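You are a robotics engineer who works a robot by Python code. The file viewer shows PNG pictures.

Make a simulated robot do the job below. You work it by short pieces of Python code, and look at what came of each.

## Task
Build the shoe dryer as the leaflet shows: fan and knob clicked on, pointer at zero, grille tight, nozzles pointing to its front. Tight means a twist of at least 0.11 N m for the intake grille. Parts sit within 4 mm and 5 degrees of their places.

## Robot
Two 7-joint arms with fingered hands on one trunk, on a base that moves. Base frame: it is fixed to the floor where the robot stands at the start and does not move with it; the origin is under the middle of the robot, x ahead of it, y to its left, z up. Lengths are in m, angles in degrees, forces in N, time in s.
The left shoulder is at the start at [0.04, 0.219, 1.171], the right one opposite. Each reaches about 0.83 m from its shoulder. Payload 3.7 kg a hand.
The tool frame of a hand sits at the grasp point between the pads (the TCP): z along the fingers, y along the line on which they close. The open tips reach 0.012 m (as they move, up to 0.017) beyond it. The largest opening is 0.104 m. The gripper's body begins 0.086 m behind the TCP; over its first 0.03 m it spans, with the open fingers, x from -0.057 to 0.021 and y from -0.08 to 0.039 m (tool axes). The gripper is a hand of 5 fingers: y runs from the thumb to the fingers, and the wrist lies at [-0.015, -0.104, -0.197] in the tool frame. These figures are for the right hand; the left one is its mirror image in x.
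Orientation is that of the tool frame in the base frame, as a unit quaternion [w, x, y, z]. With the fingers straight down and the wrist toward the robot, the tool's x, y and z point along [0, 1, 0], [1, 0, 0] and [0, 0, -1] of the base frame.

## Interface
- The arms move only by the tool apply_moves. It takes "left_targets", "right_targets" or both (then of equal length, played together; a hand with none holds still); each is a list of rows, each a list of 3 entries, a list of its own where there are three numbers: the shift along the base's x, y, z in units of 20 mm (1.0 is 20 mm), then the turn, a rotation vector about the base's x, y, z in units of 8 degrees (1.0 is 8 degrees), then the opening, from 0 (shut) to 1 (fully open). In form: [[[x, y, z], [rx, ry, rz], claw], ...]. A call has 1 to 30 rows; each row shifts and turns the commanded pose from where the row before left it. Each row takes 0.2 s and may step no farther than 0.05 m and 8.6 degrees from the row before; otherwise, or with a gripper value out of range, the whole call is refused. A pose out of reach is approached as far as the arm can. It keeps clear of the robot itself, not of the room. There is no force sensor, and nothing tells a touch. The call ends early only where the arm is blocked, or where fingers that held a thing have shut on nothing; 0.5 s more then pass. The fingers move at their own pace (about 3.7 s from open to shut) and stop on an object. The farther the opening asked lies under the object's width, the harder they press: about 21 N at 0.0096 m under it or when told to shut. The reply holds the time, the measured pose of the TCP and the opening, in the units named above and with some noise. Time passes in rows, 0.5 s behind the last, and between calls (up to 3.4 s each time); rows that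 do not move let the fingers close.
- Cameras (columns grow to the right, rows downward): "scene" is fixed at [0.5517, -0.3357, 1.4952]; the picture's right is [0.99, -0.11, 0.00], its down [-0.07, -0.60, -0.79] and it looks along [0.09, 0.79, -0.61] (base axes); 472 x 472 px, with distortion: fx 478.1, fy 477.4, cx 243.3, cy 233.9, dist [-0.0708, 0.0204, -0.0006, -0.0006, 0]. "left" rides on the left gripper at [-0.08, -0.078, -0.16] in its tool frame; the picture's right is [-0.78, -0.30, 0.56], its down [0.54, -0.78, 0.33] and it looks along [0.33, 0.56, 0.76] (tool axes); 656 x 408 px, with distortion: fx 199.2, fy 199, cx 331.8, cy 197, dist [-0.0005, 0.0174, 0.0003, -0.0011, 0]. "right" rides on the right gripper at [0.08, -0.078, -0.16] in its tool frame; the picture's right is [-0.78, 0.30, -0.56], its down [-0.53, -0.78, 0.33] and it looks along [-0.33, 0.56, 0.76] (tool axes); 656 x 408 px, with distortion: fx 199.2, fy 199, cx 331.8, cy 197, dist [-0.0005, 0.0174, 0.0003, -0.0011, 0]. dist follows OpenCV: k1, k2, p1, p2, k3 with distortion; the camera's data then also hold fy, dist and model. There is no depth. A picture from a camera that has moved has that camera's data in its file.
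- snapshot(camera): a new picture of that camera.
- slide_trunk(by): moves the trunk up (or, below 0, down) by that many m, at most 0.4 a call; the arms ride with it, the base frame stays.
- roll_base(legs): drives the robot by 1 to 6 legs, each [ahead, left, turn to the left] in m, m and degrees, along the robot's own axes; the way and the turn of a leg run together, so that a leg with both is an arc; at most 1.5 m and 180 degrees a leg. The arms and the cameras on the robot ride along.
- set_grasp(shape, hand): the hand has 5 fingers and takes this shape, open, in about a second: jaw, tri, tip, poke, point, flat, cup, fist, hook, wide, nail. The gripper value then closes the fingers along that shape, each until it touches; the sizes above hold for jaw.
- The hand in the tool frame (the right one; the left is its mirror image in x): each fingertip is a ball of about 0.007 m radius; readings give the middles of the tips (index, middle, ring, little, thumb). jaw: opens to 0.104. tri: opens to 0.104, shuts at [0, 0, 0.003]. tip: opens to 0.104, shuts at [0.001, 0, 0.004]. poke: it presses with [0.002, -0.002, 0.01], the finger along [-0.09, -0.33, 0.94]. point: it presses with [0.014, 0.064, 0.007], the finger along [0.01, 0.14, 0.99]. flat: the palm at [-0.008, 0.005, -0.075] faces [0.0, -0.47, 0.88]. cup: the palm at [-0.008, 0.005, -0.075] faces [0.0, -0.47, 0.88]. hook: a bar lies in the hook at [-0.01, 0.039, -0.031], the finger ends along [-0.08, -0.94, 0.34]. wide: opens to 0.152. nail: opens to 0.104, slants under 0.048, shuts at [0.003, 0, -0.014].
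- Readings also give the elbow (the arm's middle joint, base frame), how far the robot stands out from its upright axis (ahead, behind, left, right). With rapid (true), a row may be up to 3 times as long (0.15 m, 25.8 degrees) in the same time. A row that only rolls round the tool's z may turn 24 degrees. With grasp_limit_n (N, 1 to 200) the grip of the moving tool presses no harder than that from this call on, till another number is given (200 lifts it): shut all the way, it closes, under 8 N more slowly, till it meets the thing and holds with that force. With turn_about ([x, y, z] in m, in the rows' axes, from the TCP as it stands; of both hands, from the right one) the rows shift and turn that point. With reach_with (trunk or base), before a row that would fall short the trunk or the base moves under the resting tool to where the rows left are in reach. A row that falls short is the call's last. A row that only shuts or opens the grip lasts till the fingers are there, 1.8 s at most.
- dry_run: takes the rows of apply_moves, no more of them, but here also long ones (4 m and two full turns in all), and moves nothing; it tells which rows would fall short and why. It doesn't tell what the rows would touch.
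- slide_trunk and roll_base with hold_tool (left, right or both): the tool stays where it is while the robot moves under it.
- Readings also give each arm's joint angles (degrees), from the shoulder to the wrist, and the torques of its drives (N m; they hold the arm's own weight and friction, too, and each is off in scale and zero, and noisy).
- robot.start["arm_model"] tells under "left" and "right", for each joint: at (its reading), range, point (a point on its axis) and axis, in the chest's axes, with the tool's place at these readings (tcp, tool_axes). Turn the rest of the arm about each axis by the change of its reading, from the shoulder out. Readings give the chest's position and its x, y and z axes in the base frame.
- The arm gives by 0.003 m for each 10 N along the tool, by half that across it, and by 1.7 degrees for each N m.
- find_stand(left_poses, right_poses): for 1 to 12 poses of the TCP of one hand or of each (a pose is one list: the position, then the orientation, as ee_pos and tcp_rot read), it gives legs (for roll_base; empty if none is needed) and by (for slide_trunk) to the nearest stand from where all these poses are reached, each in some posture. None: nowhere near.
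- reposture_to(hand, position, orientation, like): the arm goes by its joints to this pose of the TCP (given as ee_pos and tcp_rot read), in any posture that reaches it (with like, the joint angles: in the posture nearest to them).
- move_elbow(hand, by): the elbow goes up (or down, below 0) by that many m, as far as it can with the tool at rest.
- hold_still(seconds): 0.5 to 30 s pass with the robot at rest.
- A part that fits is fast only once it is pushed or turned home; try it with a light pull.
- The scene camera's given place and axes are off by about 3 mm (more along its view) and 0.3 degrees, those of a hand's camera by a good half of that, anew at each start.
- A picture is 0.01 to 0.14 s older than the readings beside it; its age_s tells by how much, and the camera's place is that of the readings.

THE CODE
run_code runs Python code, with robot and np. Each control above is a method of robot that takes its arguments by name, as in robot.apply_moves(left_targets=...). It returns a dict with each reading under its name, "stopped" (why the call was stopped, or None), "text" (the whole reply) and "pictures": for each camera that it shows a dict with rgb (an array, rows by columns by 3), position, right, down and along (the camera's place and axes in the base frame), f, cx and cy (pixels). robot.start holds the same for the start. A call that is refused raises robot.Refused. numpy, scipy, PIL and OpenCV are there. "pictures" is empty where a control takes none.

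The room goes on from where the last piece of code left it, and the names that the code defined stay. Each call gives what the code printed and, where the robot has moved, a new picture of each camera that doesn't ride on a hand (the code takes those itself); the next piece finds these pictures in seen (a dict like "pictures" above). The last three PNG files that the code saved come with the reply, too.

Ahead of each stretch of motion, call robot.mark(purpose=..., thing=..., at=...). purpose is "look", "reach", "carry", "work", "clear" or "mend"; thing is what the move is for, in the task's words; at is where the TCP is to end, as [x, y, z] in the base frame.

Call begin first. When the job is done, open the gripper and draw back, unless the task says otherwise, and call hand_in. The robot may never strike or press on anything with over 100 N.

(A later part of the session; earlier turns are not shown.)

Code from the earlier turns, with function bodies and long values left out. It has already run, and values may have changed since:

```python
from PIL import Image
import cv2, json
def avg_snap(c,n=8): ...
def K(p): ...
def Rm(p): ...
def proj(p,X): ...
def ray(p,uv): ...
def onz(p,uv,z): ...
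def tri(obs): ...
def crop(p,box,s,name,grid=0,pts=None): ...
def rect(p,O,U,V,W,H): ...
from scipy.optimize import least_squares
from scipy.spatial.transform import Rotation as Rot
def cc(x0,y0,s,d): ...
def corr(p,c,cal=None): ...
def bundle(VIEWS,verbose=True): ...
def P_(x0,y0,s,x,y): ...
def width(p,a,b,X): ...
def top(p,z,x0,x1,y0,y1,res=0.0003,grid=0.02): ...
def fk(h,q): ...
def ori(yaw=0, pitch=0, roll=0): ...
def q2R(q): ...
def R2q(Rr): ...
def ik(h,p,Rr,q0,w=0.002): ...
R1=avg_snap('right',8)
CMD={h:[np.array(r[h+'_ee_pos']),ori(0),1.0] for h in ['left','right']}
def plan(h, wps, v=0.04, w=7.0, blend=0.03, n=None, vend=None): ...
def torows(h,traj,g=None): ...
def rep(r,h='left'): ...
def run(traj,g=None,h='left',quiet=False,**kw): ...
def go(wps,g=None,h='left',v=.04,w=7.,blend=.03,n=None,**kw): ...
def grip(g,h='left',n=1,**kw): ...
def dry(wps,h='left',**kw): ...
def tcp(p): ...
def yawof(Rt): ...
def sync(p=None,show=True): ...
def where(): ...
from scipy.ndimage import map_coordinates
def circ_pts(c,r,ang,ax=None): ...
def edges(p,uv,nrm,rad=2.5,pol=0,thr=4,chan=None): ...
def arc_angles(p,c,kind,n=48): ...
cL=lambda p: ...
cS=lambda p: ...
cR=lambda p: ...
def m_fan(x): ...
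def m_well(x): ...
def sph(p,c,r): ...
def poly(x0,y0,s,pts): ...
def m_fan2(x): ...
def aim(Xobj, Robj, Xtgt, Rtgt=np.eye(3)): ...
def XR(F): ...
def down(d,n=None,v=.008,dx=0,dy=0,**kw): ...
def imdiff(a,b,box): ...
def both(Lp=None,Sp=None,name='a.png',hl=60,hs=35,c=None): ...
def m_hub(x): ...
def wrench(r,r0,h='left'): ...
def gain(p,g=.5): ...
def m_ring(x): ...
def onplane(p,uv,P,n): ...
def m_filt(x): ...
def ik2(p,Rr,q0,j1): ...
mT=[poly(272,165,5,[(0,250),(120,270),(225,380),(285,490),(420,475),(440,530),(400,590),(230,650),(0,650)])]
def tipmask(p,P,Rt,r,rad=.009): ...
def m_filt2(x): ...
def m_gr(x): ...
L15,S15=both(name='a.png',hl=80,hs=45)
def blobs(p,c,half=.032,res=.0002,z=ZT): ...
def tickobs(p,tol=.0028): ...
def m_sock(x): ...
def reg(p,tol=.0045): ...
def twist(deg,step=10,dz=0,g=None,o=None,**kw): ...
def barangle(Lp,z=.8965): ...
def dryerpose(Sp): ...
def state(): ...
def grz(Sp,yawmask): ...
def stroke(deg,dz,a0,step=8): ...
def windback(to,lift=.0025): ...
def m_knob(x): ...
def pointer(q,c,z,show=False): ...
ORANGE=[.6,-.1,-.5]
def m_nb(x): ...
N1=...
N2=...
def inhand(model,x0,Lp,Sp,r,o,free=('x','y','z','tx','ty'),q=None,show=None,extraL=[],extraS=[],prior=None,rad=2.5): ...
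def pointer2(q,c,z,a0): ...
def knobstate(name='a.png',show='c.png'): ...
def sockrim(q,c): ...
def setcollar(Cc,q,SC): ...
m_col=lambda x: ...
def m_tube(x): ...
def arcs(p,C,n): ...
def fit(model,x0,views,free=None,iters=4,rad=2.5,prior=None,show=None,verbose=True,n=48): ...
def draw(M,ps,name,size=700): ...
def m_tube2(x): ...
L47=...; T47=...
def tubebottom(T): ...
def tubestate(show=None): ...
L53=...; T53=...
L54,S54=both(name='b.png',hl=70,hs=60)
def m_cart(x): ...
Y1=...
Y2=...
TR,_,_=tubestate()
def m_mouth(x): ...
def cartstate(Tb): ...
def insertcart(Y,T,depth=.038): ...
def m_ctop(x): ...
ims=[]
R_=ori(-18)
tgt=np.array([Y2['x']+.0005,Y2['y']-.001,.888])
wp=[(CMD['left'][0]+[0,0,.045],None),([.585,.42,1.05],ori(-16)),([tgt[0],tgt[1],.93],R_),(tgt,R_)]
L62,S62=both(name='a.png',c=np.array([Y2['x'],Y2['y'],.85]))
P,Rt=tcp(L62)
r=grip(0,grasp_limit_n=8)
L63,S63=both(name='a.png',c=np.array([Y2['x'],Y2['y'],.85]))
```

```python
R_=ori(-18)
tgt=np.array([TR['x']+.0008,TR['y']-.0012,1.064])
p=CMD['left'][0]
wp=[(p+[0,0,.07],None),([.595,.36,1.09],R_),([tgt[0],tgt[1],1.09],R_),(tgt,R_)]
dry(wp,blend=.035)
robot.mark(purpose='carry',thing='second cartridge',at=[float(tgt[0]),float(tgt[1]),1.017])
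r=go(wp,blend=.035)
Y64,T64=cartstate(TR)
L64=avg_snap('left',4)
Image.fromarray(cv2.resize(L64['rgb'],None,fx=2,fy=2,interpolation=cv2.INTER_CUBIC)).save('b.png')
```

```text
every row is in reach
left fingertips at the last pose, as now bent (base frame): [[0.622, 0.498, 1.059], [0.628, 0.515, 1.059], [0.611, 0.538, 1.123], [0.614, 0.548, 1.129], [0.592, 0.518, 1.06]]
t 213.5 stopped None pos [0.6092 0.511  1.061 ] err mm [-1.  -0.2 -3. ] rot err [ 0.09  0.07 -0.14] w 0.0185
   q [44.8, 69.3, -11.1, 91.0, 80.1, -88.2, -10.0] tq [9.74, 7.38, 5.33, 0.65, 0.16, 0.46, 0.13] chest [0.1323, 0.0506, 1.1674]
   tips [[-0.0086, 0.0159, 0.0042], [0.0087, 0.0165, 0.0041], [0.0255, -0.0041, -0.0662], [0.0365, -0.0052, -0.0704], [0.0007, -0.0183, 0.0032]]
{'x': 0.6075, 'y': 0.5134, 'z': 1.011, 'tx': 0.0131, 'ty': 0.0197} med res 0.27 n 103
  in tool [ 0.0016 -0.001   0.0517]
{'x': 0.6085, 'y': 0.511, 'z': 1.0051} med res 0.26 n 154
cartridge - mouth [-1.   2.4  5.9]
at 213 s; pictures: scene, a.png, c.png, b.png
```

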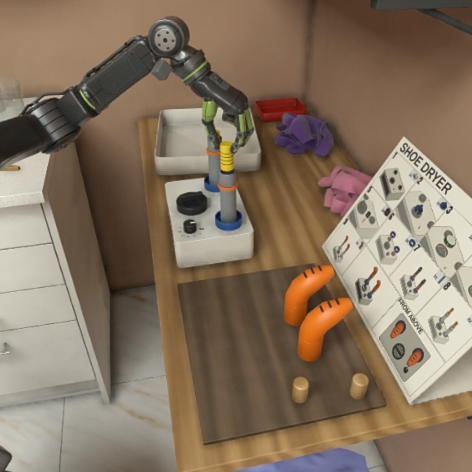

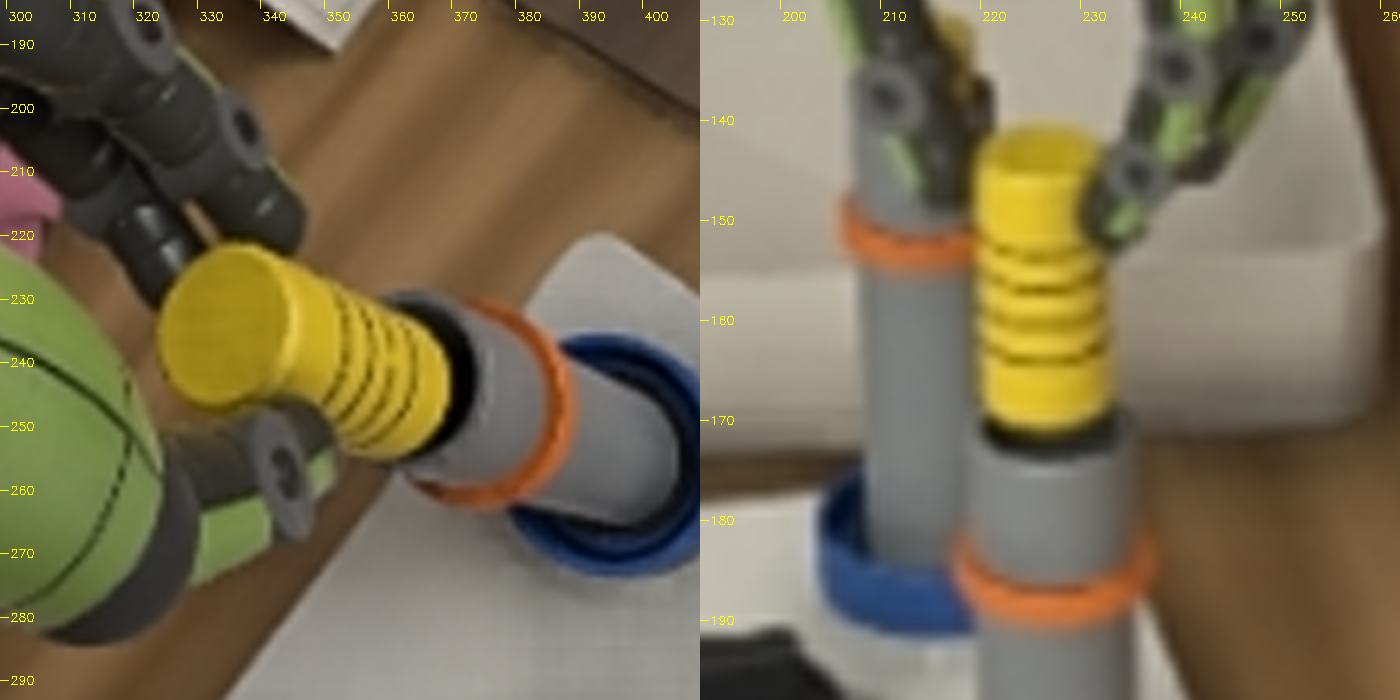

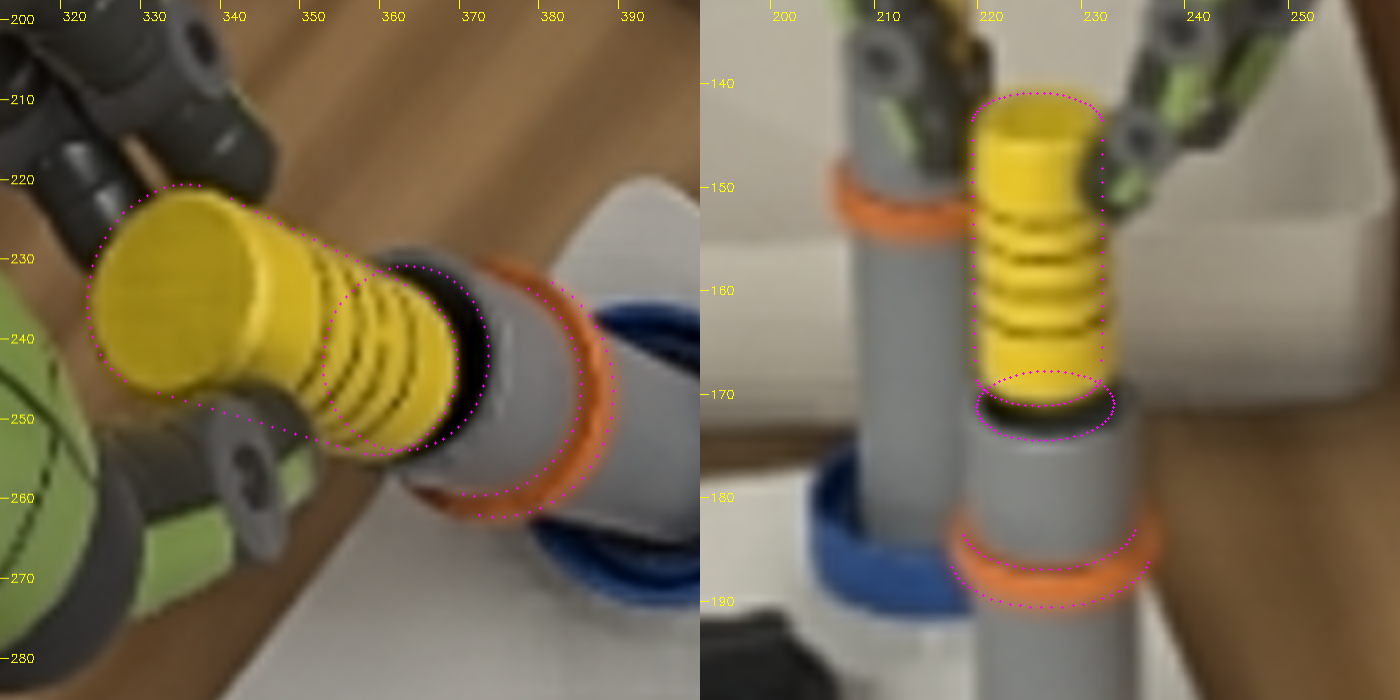

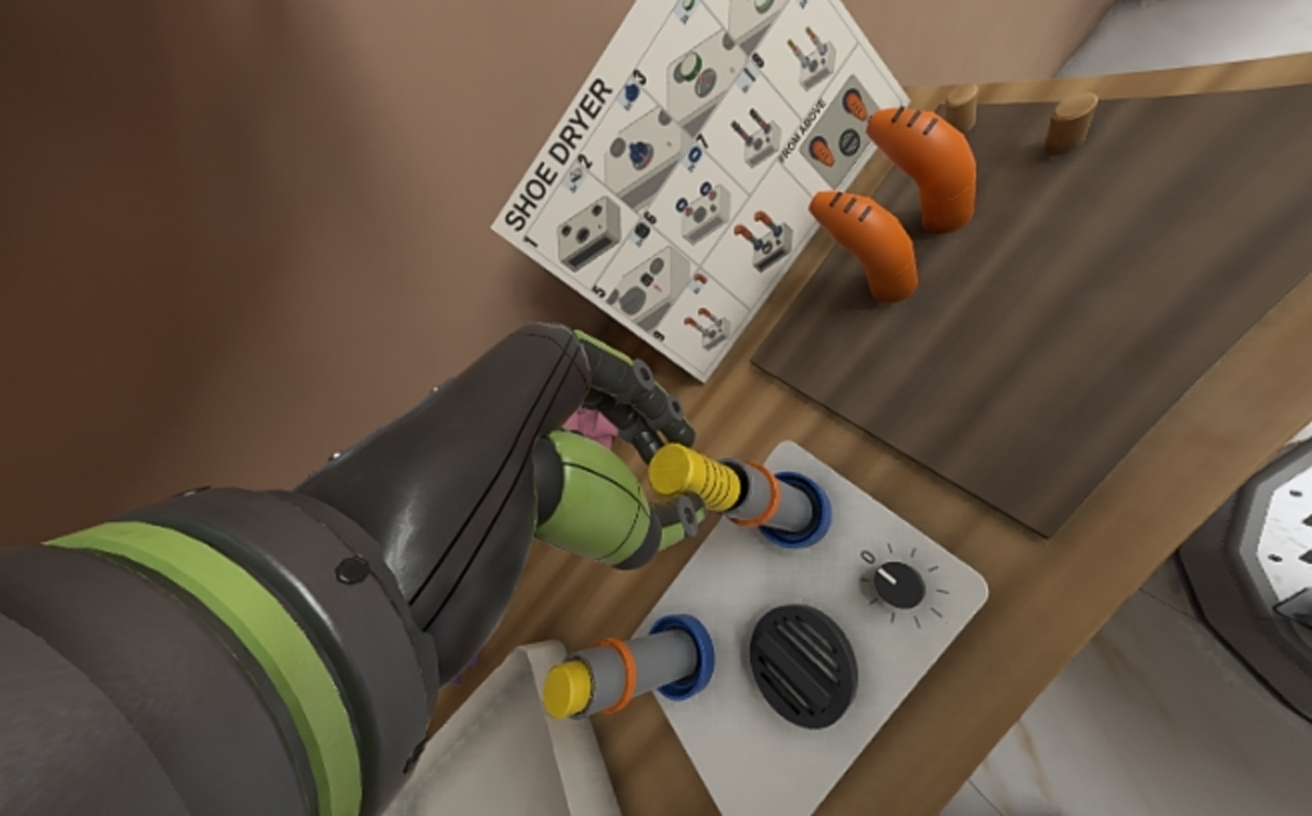

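```python
Y64b={**Y64,'y':Y64['y']-.0004}
Y65=insertcart(Y64b,T64,depth=.039)
```

```text
t 214.4 stopped None pos [0.611  0.5096 1.0509] err mm [-0.2  0.4 -1.2] rot err [ 0.    0.   -0.14] w 0.0185
   q [42.6, 69.3, -10.8, 91.6, 79.9, -86.5, -9.9] tq [9.09, 9.28, 5.89, 1.14, 0.22, 0.63, 0.09] chest [0.1323, 0.0507, 1.1674]
   tips [[-0.0086, 0.0159, 0.0042], [0.0087, 0.0165, 0.0041], [0.0255, -0.0041, -0.0662], [0.0365, -0.0052, -0.0704], [0.0007, -0.0183, 0.0032]]
tcp [0.6108 0.509  1.0525] off mm [-0.5 -0.2  0.4] rot [ 0.11  0.08 -0.09]
[-0.4  0.3  1.6]
t 215.7 stopped None pos [0.61   0.5104 1.0169] err mm [-1.2  1.2 -2.2] rot err [ 0.09  0.07 -0.14] w 0.0185
   q [34.1, 70.4, -8.4, 93.2, 80.4, -80.7, -10.4] tq [8.42, 10.09, 6.83, 1.16, 0.24, 0.62, 0.06] chest [0.1323, 0.0507, 1.1674]
   tips [[-0.0086, 0.0159, 0.0042], [0.0087, 0.0165, 0.0041], [0.0255, -0.0041, -0.0662], [0.0365, -0.0052, -0.0704], [-0.0002, -0.0188, 0.0025]]
tcp [0.6099 0.5104 1.0188] off mm [-1.3  1.2 -0.3] rot [ 0.13  0.06 -0.09]
[-0.8  0.4  1.2]
{'x': 0.609, 'y': 0.511, 'z': 0.9679} med res 0.13 n 22
  in tool [ 0.0002 -0.001   0.051 ]
at 216 s; pictures: scene, a.png
```

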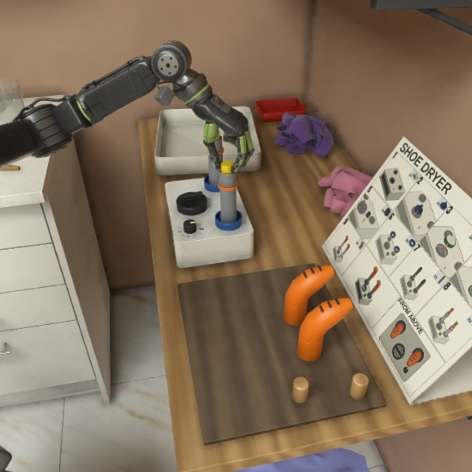

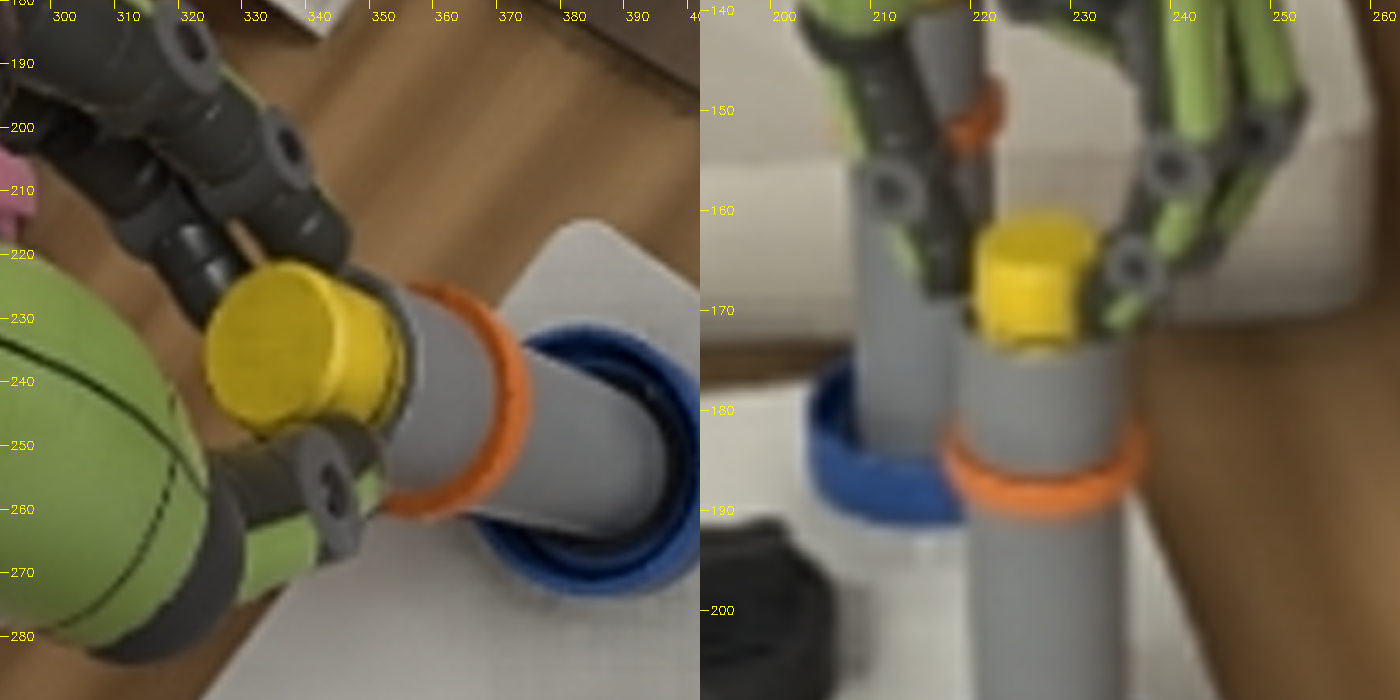

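```python
p=CMD['left'][0]-[0,0,.0018]
robot.mark(purpose='clear',thing='second cartridge',at=[float(x) for x in p])
r=run([(p,CMD['left'][1])]*2,[0,.40])
L66,S66=both(name='a.png')
Y66=fit(m_ctop,{**Y65,'z':.9655},[(cL(L66),mT),(cS(S66),None)],free=['x','y','z'],rad=2.5)
def nzcrop(q,N,h=.085,size=600,pts=None):
    c=np.array([N['x']+.025,N['y'],.875]);u,v=proj(q,c)[0];s=np.linalg.norm(proj(q,c+h*q['right'])[0]-[u,v])
    return cv2.resize(crop(q,(round(u-s),round(v-s),round(u+s),round(v+s)),size/2/s,None,10,pts),(size,size))
cands=[]
for k in [k for k in globals() if k[0] in 'LR' and isinstance(globals()[k],dict) and 'rgb' in globals()[k]]:
    q=globals()[k];c=np.array([.745,.24,.88]);uv=proj(q,c)[0];d=c-q['position']
    if d@q['along']>0 and 0<uv[0]<656 and 0<uv[1]<408: cands.append((k,np.round(q['position'],2),np.round(uv)))
for c in cands: print(c)
```

```text
t 217.4 stopped None pos [0.6096 0.5099 1.0162] err mm [-1.6  0.7 -1.1] rot err [ 0.09  0.07 -0.14] w 0.0401
   q [33.8, 70.4, -8.3, 93.2, 80.4, -80.5, -10.4] tq [9.07, 9.47, 6.35, 1.12, 0.2, 0.47, 0.11] chest [0.1322, 0.0506, 1.1674]
   tips [[-0.0093, 0.0282, 0.0042], [0.0089, 0.0277, 0.0044], [0.0249, -0.0066, -0.0569], [0.037, -0.0083, -0.0629], [0.0007, -0.029, 0.0025]]
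{'x': 0.6084, 'y': 0.5106, 'z': 0.9659} med res 0.22 n 62
('L0', array([0.29, 0.38, 1.28]), array([409.,  82.]))
('R0', array([0.34, 0.14, 1.31]), array([255., 110.]))
('R', array([0.35, 0.14, 1.31]), array([254., 111.]))
('L1', array([0.42, 0.43, 1.28]), array([463.,  92.]))
('R1', array([0.48, 0.19, 1.31]), array([245., 157.]))
('L2', array([0.45, 0.26, 1.05]), array([308., 106.]))
('L3', array([0.45, 0.26, 1.  ]), array([284.,  81.]))
('Lp', array([0.68, 0.06, 1.16]), array([338., 348.]))
('Lg', array([0.43, 0.52, 1.12]), array([413.,  19.]))
('L10', array([0.51, 0.36, 1.02]), array([270., 152.]))
('L11', array([0.51, 0.35, 0.98]), array([246., 137.]))
('L12', array([0.42, 0.6 , 1.06]), array([291.,  64.]))
('L13', array([0.42, 0.6 , 1.05]), array([288.,  62.]))
('L14', array([0.42, 0.6 , 1.05]), array([287.,  61.]))
('L15', array([0.63, 0.34, 1.03]), array([419.,  97.]))
('L16a', array([0.63, 0.33, 0.99]), array([402.,  59.]))
('L16', array([0.63, 0.33, 0.99]), array([402.,  59.]))
('L21', array([0.44, 0.65, 1.05]), array([235., 129.]))
('L23', array([0.45, 0.65, 1.05]), array([228., 139.]))
('L25', array([0.44, 0.64, 1.05]), array([234., 129.]))
('L29', array([0.51, 0.26, 1.02]), array([259., 184.]))
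('L30', array([0.51, 0.26, 0.98]), array([234., 173.]))
('L31', array([0.43, 0.44, 1.07]), array([376.,  21.]))
('L32', array([0.43, 0.44, 1.06]), array([375.,  14.]))
('L33', array([0.43, 0.44, 1.05]), array([375.,   9.]))
('L34', array([0.43, 0.43, 1.05]), array([386.,   2.]))
('L35', array([0.43, 0.43, 1.05]), array([386.,   2.]))
('L36', array([0.43, 0.43, 1.05]), array([386.,   2.]))
('L37', array([0.43, 0.43, 1.05]), array([386.,   1.]))
('L38', array([0.43, 0.43, 1.05]), array([386.,   2.]))
('L39', array([0.45, 0.2 , 1.02]), array([238., 173.]))
('L40', array([0.45, 0.19, 0.99]), array([217., 165.]))
('L43', array([0.54, 0.15, 1.04]), array([261., 236.]))
('L44a', array([0.54, 0.15, 0.98]), array([219., 229.]))
('L44', array([0.54, 0.15, 0.99]), array([219., 229.]))
('L45', array([0.51, 0.47, 1.06]), array([401.,  21.]))
('L47', array([0.59, 0.05, 1.16]), array([305., 278.]))
('L48', array([0.59, 0.05, 1.13]), array([291., 277.]))
('L49', array([0.5 , 0.61, 1.22]), array([519.,  15.]))
('L53', array([0.68, 0.06, 1.16]), array([338., 348.]))
('L54', array([0.68, 0.06, 1.13]), array([324., 355.]))
('L55', array([0.51, 0.47, 1.21]), array([430.,  98.]))
('L56', array([0.51, 0.47, 1.15]), array([423.,  71.]))
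('L57', array([0.55, 0.32, 1.05]), array([399.,  78.]))
('L58', array([0.55, 0.32, 1.02]), array([391.,  60.]))
('L62', array([0.47, 0.06, 1.05]), array([230., 218.]))
('L63', array([0.47, 0.06, 1.02]), array([213., 216.]))
('L64', array([0.51, 0.46, 1.22]), array([442.,  98.]))
('L66', array([0.51, 0.46, 1.18]), array([438.,  81.]))
at 217 s; pictures: scene, a.png
```

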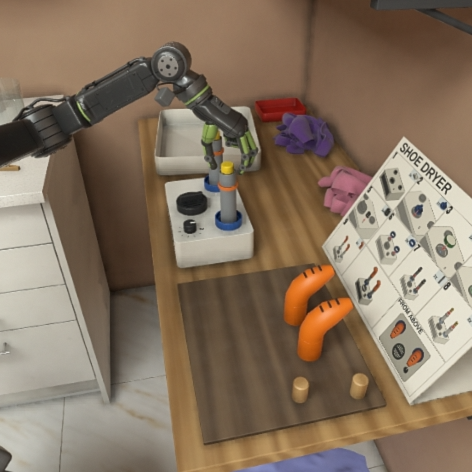

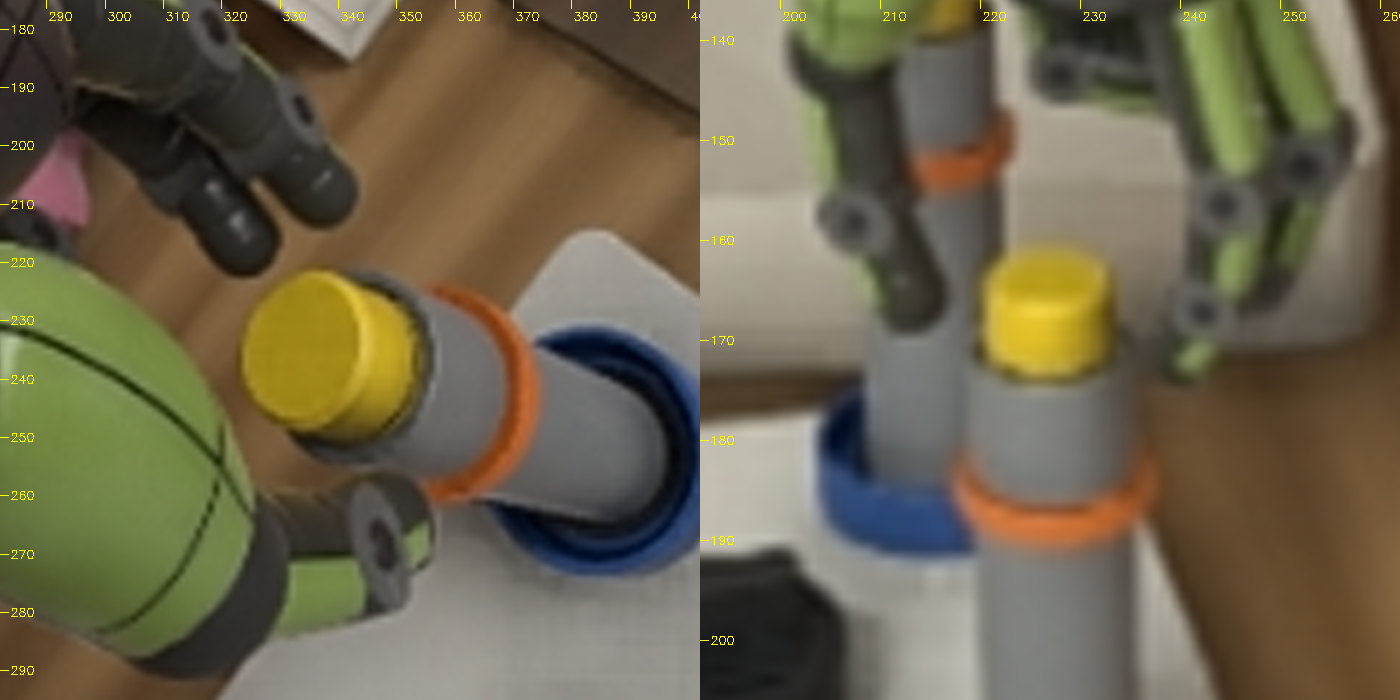

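```python
Rn=avg_snap('right',4)
V=[('S',cS(S66)),('Rn',cR(Rn)),('R1',cR(R1))]+[(k,cL(globals()[k])) for k in ['L66','L57','L58','L15','L16','L3','L45','L53','L47']]
ims=[]
for k,q in V:
    try: im=nzcrop(q,N1,size=400)
    except Exception as e: im=np.zeros((400,400,3),np.uint8)
    cv2.putText(im,k,(300,390),0,.8,(255,255,255),2);ims.append(im)
Image.fromarray(np.vstack([np.hstack(ims[i:i+4]) for i in (0,4,8)])).save('a.png')
```

```text
at 217 s; pictures: a.png
```

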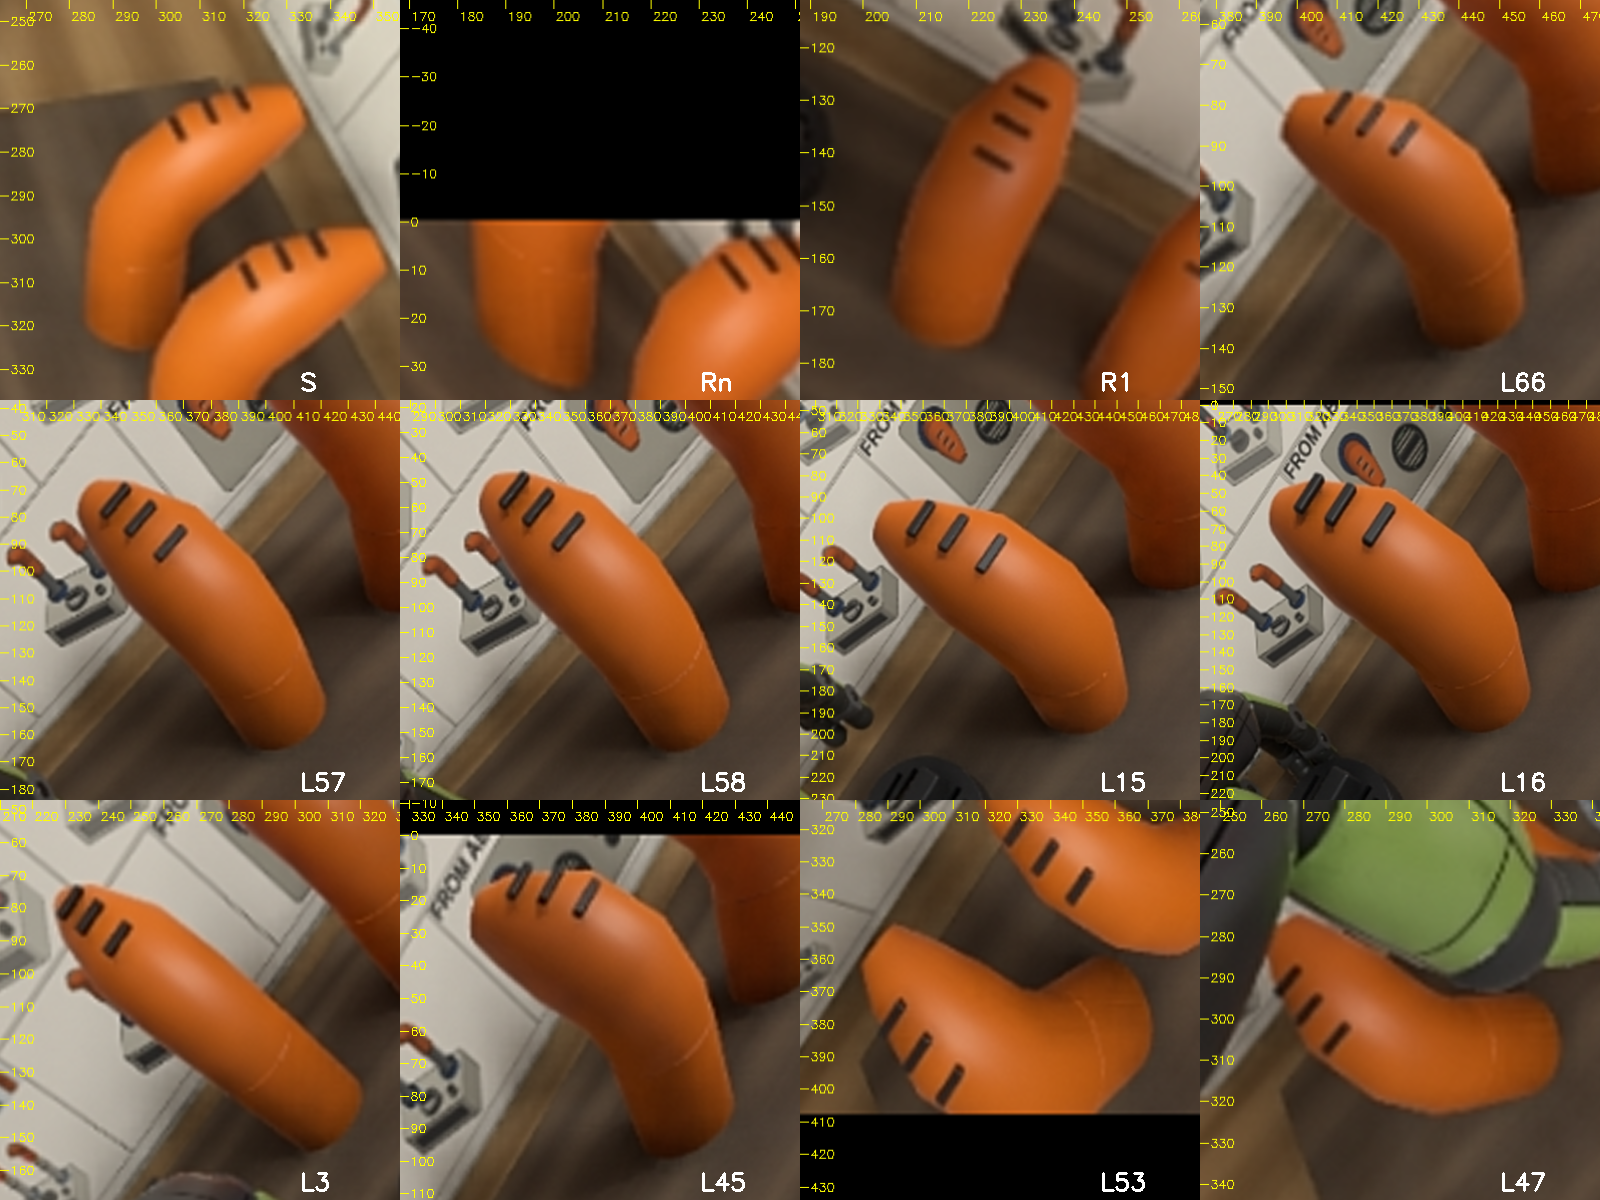

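```python
def omask(q):
    im=q['rgb'].astype(float);r_,g_,b_=im[...,0],im[...,1],im[...,2]
    return (r_-b_)/(r_+8)   # saturation-like
VV=[(k,cL(globals()[k])) for k in ['L66','L64','L57','L58','L15','L16','L3','L2','L45','L55']]+[('S',cS(S66)),('R1',cR(R1))]
V2=[('S',cS(S66)),('R1',cR(R1)),('L53',cL(L53)),('L54',cL(L54)),('L64',cL(L64)),('L66',cL(L66)),('L47',cL(L47)),('Rn',cR(Rn))]
gu,gv,gz=np.meshgrid(np.arange(-30,90,1.),np.arange(-30,30.1,1.),np.arange(0,135,1.),indexing='ij')
G=np.c_[gu.ravel(),gv.ravel(),gz.ravel()]*1e-3
Rz=Rot.from_euler('z',6.2,degrees=True).as_matrix()
out=np.zeros(len(G))
for N,Vs in [(N1,VV),(N2,V2)]:
    Xw=G@Rz.T+[N['x'],N['y'],.8098]
    for k,q in Vs:
        uv=proj(q,Xw);m=map_coordinates(omask(q),[uv[:,1],uv[:,0]],order=1,cval=1.)
        out+=m<.55
out=out.reshape(gu.shape);out=out+out[:,::-1]
occ=out<=2
wid=occ.sum(1)
np.set_printoptions(linewidth=200)
print('   u',np.arange(-30,90,4))
for z in range(128,-1,-4): print('%3d'%z,wid[::4,z])
im=cv2.applyColorMap((wid.T[::-1]*5).astype(np.uint8),cv2.COLORMAP_TURBO)[...,::-1]
Image.fromarray(cv2.resize(im,None,fx=6,fy=6,interpolation=cv2.INTER_NEAREST)).save('a.png')
Image.fromarray((np.clip(np.hstack([omask(S66)[:408],omask(L66),omask(L15)]),0,1)*255).astype(np.uint8)).save('b.png')
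```

```text
u [-30 -26 -22 -18 -14 -10  -6  -2   2   6  10  14  18  22  26  30  34  38  42  46  50  54  58  62  66  70  74  78  82  86]
128 [0 0 0 0 0 0 0 0 0 0 0 0 0 0 0 0 0 0 0 0 0 0 0 0 0 0 0 0 0 0]
124 [0 0 0 0 0 0 0 0 0 0 0 0 0 0 0 0 0 0 0 0 0 0 0 0 0 0 0 0 0 0]
120 [0 0 0 0 0 0 0 0 0 0 0 0 0 0 0 0 0 0 0 0 0 0 0 0 0 0 0 0 0 0]
116 [0 0 0 0 0 0 0 0 0 0 0 5 0 0 0 7 9 0 0 0 0 3 1 0 0 0 0 0 0 0]
112 [ 0  0  0  0  0  0  0  0  0  0  0  0 17  6  0  0  4 10  0  6  0 15 13  5  0  0  0  0  0  0]
108 [ 0  0  0  0  0  0  0  0  1  0  0  4 10 23  6  0  0  0  1  0  0  0  0 13  1  0  0  0  0  0]
104 [ 0  0  0  0  0  0  0  0  0  0  6  0  2 16 21  5  0  0  0  7  3  1 19  0  0  0  0  0  0  0]
100 [ 0  0  0  0  0  0  0  0  0  8 10  6  6  2 15  6  0  0 29  0  3 21  7 11  3  0  0  0  0  0]
 96 [ 0  0  0  0  0  5  0  6 12 10 12  8  2  0  0  0 15  9  5 15  0  5  7  9  3  0  0  0  0  0]
 92 [ 0  0  0  0  3  7 17 17 16 16 17 15  2  0  5  0  1  9 15  3 21 15  5  0  0  0  0  0  0  0]
 88 [ 0  0  0  0  5  9 17 23 27 25 19 15  8  0  3 19  5  3  7 17 13  9  7  3  0  0  0  0  0  0]
 84 [ 0  0  0  0 11 21 25 25 29 29 17 13  9  5  7  9 19 19  5 13 13  7  3  0  0  0  0  0  0  0]
 80 [ 0  0  0  1 13 23 31 37 39 31 33 21  7  7  9 11 13 25 19  9 11  5  0  0  0  0  0  0  0  0]
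 76 [ 0  0  0  7 17 25 35 39 39 41 41 37 27  9  7 11  9 17 17 13  7  1  0  0  0  0  0  0  0  0]
 72 [ 0  0  0 11 19 29 37 39 41 41 41 39 37 35 17 11 11  9  9  7  3  0  0  0  0  0  0  0  0  0]
 68 [ 0  0  0 13 23 31 39 39 41 41 41 37 35 29 27 23 13 11  7  3  0  0  0  0  0  0  0  0  0  0]
 64 [ 0  0  0 17 27 35 39 39 41 41 39 35 31 27 23 19 13  9  5  0  0  0  0  0  0  0  0  0  0  0]
 60 [ 0  0  1 19 29 37 41 41 41 39 39 35 29 23 19 15  9  5  1  0  0  0  0  0  0  0  0  0  0  0]
 56 [ 0  0  1 21 33 39 41 41 41 39 39 33 25 19 15 11  3  0  0  0  0  0  0  0  0  0  0  0  0  0]
 52 [ 0  0  1 25 35 39 43 43 41 37 37 31 23 17 11  5  0  0  0  0  0  0  0  0  0  0  0  0  0  0]
 48 [ 0  0  1 25 35 39 41 43 41 39 37 31 21 15  9  3  0  0  0  0  0  0  0  0  0  0  0  0  0  0]
 44 [ 0  0  1 25 35 39 43 43 41 39 35 29 21 11  5  0  0  0  0  0  0  0  0  0  0  0  0  0  0  0]
 40 [ 0  0  1 25 35 39 43 43 43 39 35 31 21 11  3  0  0  0  0  0  0  0  0  0  0  0  0  0  0  0]
 36 [ 0  0  1 25 35 39 43 45 43 41 35 31 21  7  0  0  0  0  0  0  0  0  0  0  0  0  0  0  0  0]
 32 [ 0  0  1 25 33 39 43 43 45 41 37 31 21  9  0  0  0  0  0  0  0  0  0  0  0  0  0  0  0  0]
 28 [ 0  0  1 23 33 39 43 43 43 41 37 31 19 11  0  0  0  0  0  0  0  0  0  0  0  0  0  0  0  0]
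 24 [ 0  0  0 23 33 39 43 45 45 41 37 33 21 11  0  0  0  0  0  0  0  0  0  0  0  0  0  0  0  0]
 20 [ 0  0  5 23 33 39 43 45 45 41 37 33 21  9  0  0  0  0  0  0  0  0  0  0  0  0  0  0  0  0]
 16 [ 0  0  9 25 33 37 43 45 45 41 37 33 21  9  0  0  0  0  0  0  0  0  0  0  0  0  0  0  0  0]
 12 [ 0  0  7 25 33 37 43 45 45 41 37 33 23 11  0  0  0  0  0  0  0  0  0  0  0  0  0  0  0  0]
  8 [ 0  0  7 25 33 37 43 45 45 41 37 33 25 11  0  0  0  0  0  0  0  0  0  0  0  0  0  0  0  0]
  4 [ 0  0  1 23 33 37 43 43 43 41 37 33 23 11  0  0  0  0  0  0  0  0  0  0  0  0  0  0  0  0]
  0 [ 0  0  0 19 27 35 37 41 41 41 37 33 23 11  0  0  0  0  0  0  0  0  0  0  0  0  0  0  0  0]
at 217 s; pictures: a.png, b.png
```

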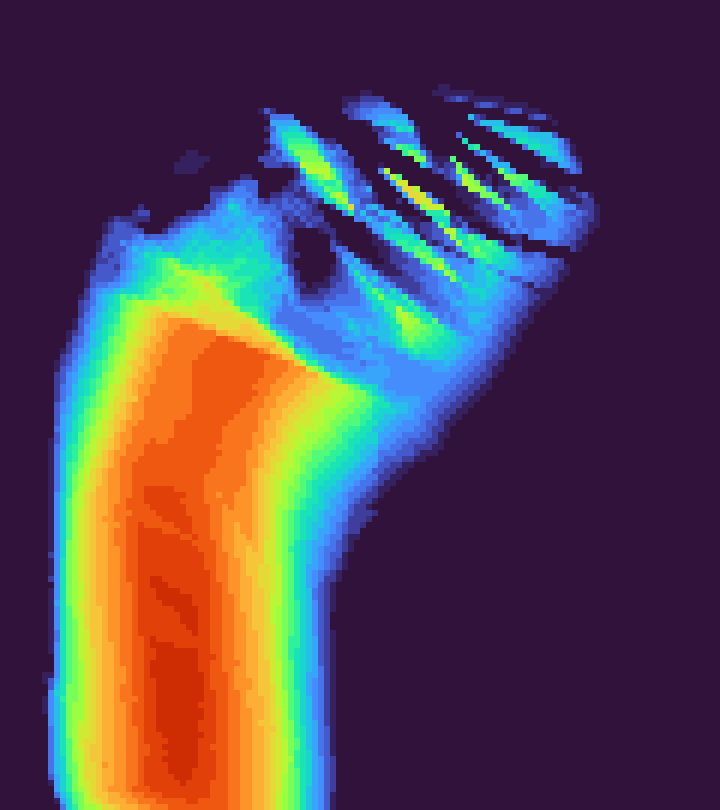

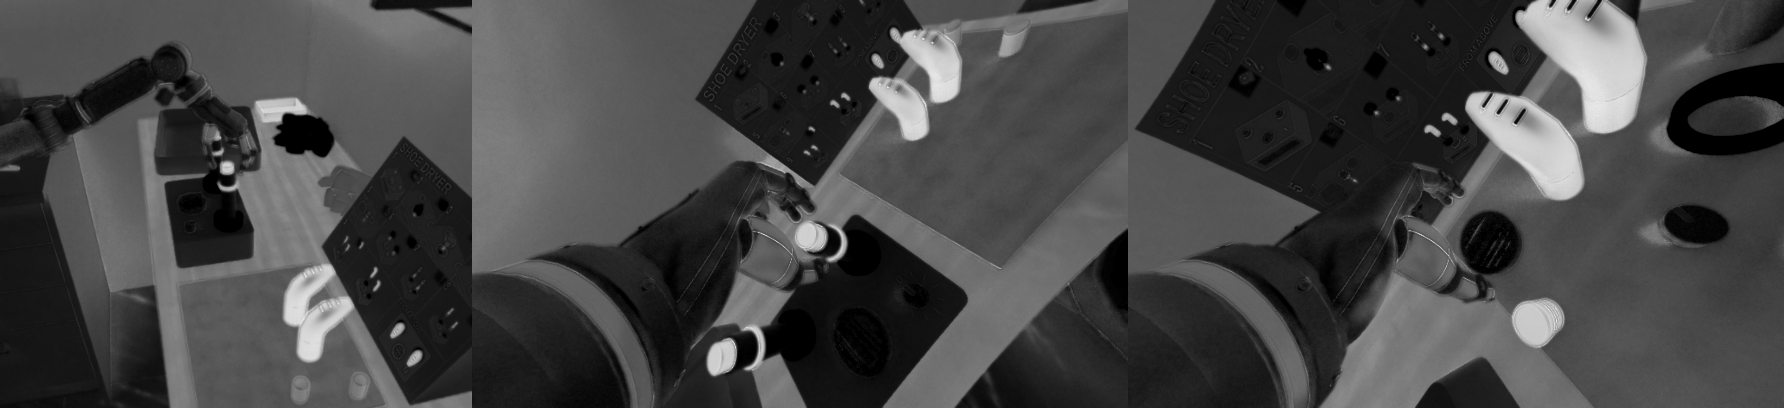

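```python
print(ORANGE)
PHI=np.linspace(0,2*np.pi,40,endpoint=False)
SH=np.array([[0,0,0,20.5,20.5],[0,30,0,20.5,20.5],[2,58,12,21,21],[13,82,35,20,22],[32,98,55,17,20],[52,105,68,13,16],[65,107,78,8,10]],float)
def rings(SH):
    return [np.c_[u+a*np.cos(PHI)*np.cos(np.radians(t)),b*np.sin(PHI),z-a*np.cos(PHI)*np.sin(np.radians(t))]*1e-3 for u,z,t,a,b in SH]
def hulls(q,X,Rn_,SH):
    uv=[proj(q,r_@Rn_.T+X) for r_ in rings(SH)];H=[]
    for a,b in zip(uv[:-1],uv[1:]):
        p=np.vstack([a,b]);H.append(p[cv2.convexHull(p.astype(np.float32),returnPoints=False)[:,0]])
    return H
def hn(h):
    t=np.roll(h,-1,0)-h;n=np.c_[t[:,1],-t[:,0]];n/=np.linalg.norm(n,axis=1)[:,None]+1e-12
    return n*np.sign(((h-h.mean(0))*n).sum(1))[:,None],t
def sdist(H,pts):
    D=[]
    for h in H:
        n,_=hn(h);D.append((pts@n.T-(h*n).sum(1)).max(1))
    return np.min(D,0)
def silpts(H,step=1.5):
    U=[];N_=[]
    for h in H:
        n,t=hn(h);l=np.linalg.norm(t,axis=1);s=np.r_[0,np.cumsum(l)];ss=np.arange(0,s[-1],step);i=np.searchsorted(s,ss,'right')-1
        U.append(h[i]+t[i]*((ss-s[i])/l[i])[:,None]);N_.append(n[i])
    U=np.vstack(U);N_=np.vstack(N_);ok=sdist(H,U)>-.02
    return U[ok],N_[ok]
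def nzedges(q,X,Rn_,SH,rad,mask=None):
    U,N_=silpts(hulls(q,X,Rn_,SH));im=q['rgb'].astype(float);Hh,Ww=im.shape[:2]
    t=np.arange(-rad-2.5,rad+2.51,.25);P=U[:,None]+N_[:,None]*t[None,:,None]
    pr=np.stack([map_coordinates(im[...,c],[P[...,1],P[...,0]],order=3,mode='nearest') for c in range(3)],-1)
    g=np.linalg.norm(pr[:,4:]-pr[:,:-4],axis=2);tt=t[2:-2];g2=np.where(abs(tt)<=rad,g,0);i=g2.argmax(1);k=np.arange(len(U))
    d=(g[k,i-1]-g[k,i+1])/(2*(g[k,i-1]-2*g[k,i]+g[k,i+1])-1e-9)
    e=U+N_*(tt[i]+np.clip(d,-1,1)*.25)[:,None]
    ci=pr[k,np.maximum(i+2-7,0)];co=pr[k,np.minimum(i+2+7,len(t)-1)]
    sat=lambda c:(c[:,0]-c[:,2])/(c[:,0]+8)
    ok=(g[k,i]>8)&(abs(tt[i])<rad-.1)&(sat(ci)>.55)&((ci[:,0]-ci[:,1])-(co[:,0]-co[:,1])>20)&(e[:,0]>3)&(e[:,0]<Ww-4)&(e[:,1]>3)&(e[:,1]<Hh-4)
    if mask: ok&=~np.array([any(cv2.pointPolygonTest(np.array(m,np.float32),(float(u),float(v)),True)>=-1.5 for m in mask) for u,v in U])
    return e[ok]
Zm=.8098
NP=[np.array([N1['x'],N1['y'],Zm]),np.array([N2['x'],N2['y'],Zm])]
OBS=[(0,k,q) for k,q in VV]+[(1,k,q) for k,q in V2]
def occl(j,k,q):
    m=list(mT) if k[0]=='L' else []
    if np.linalg.norm(q['position']-NP[1-j])<np.linalg.norm(q['position']-NP[j]): m+=hulls(q,NP[1-j],Rz,SH)
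    return m
def unpack(v):
    S_=SH.copy();S_[0,3:]=S_[1,3:]=v[0];S_[2:]=v[1:26].reshape(5,5)
    return S_,[np.r_[v[26:28]*1e-3,Zm],np.r_[v[28:30]*1e-3,Zm]],v[30:].reshape(-1,2)
v=np.r_[20.5,SH[2:].ravel(),NP[0][:2]*1e3,NP[1][:2]*1e3,np.zeros(2*len(OBS))];v0=v.copy()
import time;t0=time.time()
for it,rad in enumerate([4,3,2,1.5]):
    S_,NP_,sh=unpack(v)
    E=[nzedges(q,NP_[j],Rz,S_,rad,occl(j,k,q)) for j,k,q in OBS]
    def f(w):
        S_,NP_,_=unpack(np.r_[w,v[30:]])
        return np.concatenate([sdist(hulls(q,NP_[j],Rz,S_),e) for (j,k,q),e in zip(OBS,E) if len(e)]+[(w-v0[:30])*.1])
    s=least_squares(f,v[:30],loss='soft_l1',f_scale=.4,max_nfev=6,diff_step=None);v[:30]=s.x
    print(it,np.median(abs(s.fun)),len(s.fun),time.time()-t0)
SH,NP,_=unpack(v);print(np.round(SH,1),NP)
ims=[nzcrop(q,[N1,N2][j],size=400,pts=silpts(hulls(q,NP[j],Rz,SH))[0]) for j,k,q in OBS if k not in('L64','L58','L2','L55','L54','L16','Rn')][:12]
Image.fromarray(np.vstack([np.hstack(ims[i:i+4]) for i in (0,4,8)])).save('a.png')
```

```text
[0.6, -0.1, -0.5]
0 0.3675529199840639 2637 3.227106809616089
1 0.3589263149952018 2750 6.614244222640991
2 0.34221596906317764 2713 10.29918885231018
3 0.32229344562250617 2637 12.828128099441528
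[[  0.    0.    0.   21.2  21.2]
 [  0.   30.    0.   21.2  21.2]
 [ -0.2  57.9  -3.5  20.9  20.7]
 [  8.7  76.   31.1  21.4  21.1]
 [ 29.3  94.4  55.2  21.5  20.4]
 [ 54.6 106.2  66.6  13.2  13.2]
 [ 64.2 108.5  72.5   8.9   8.6]] [array([0.7148, 0.2808, 0.8098]), array([0.7245, 0.1958, 0.8098])]
at 217 s; pictures: a.png
```

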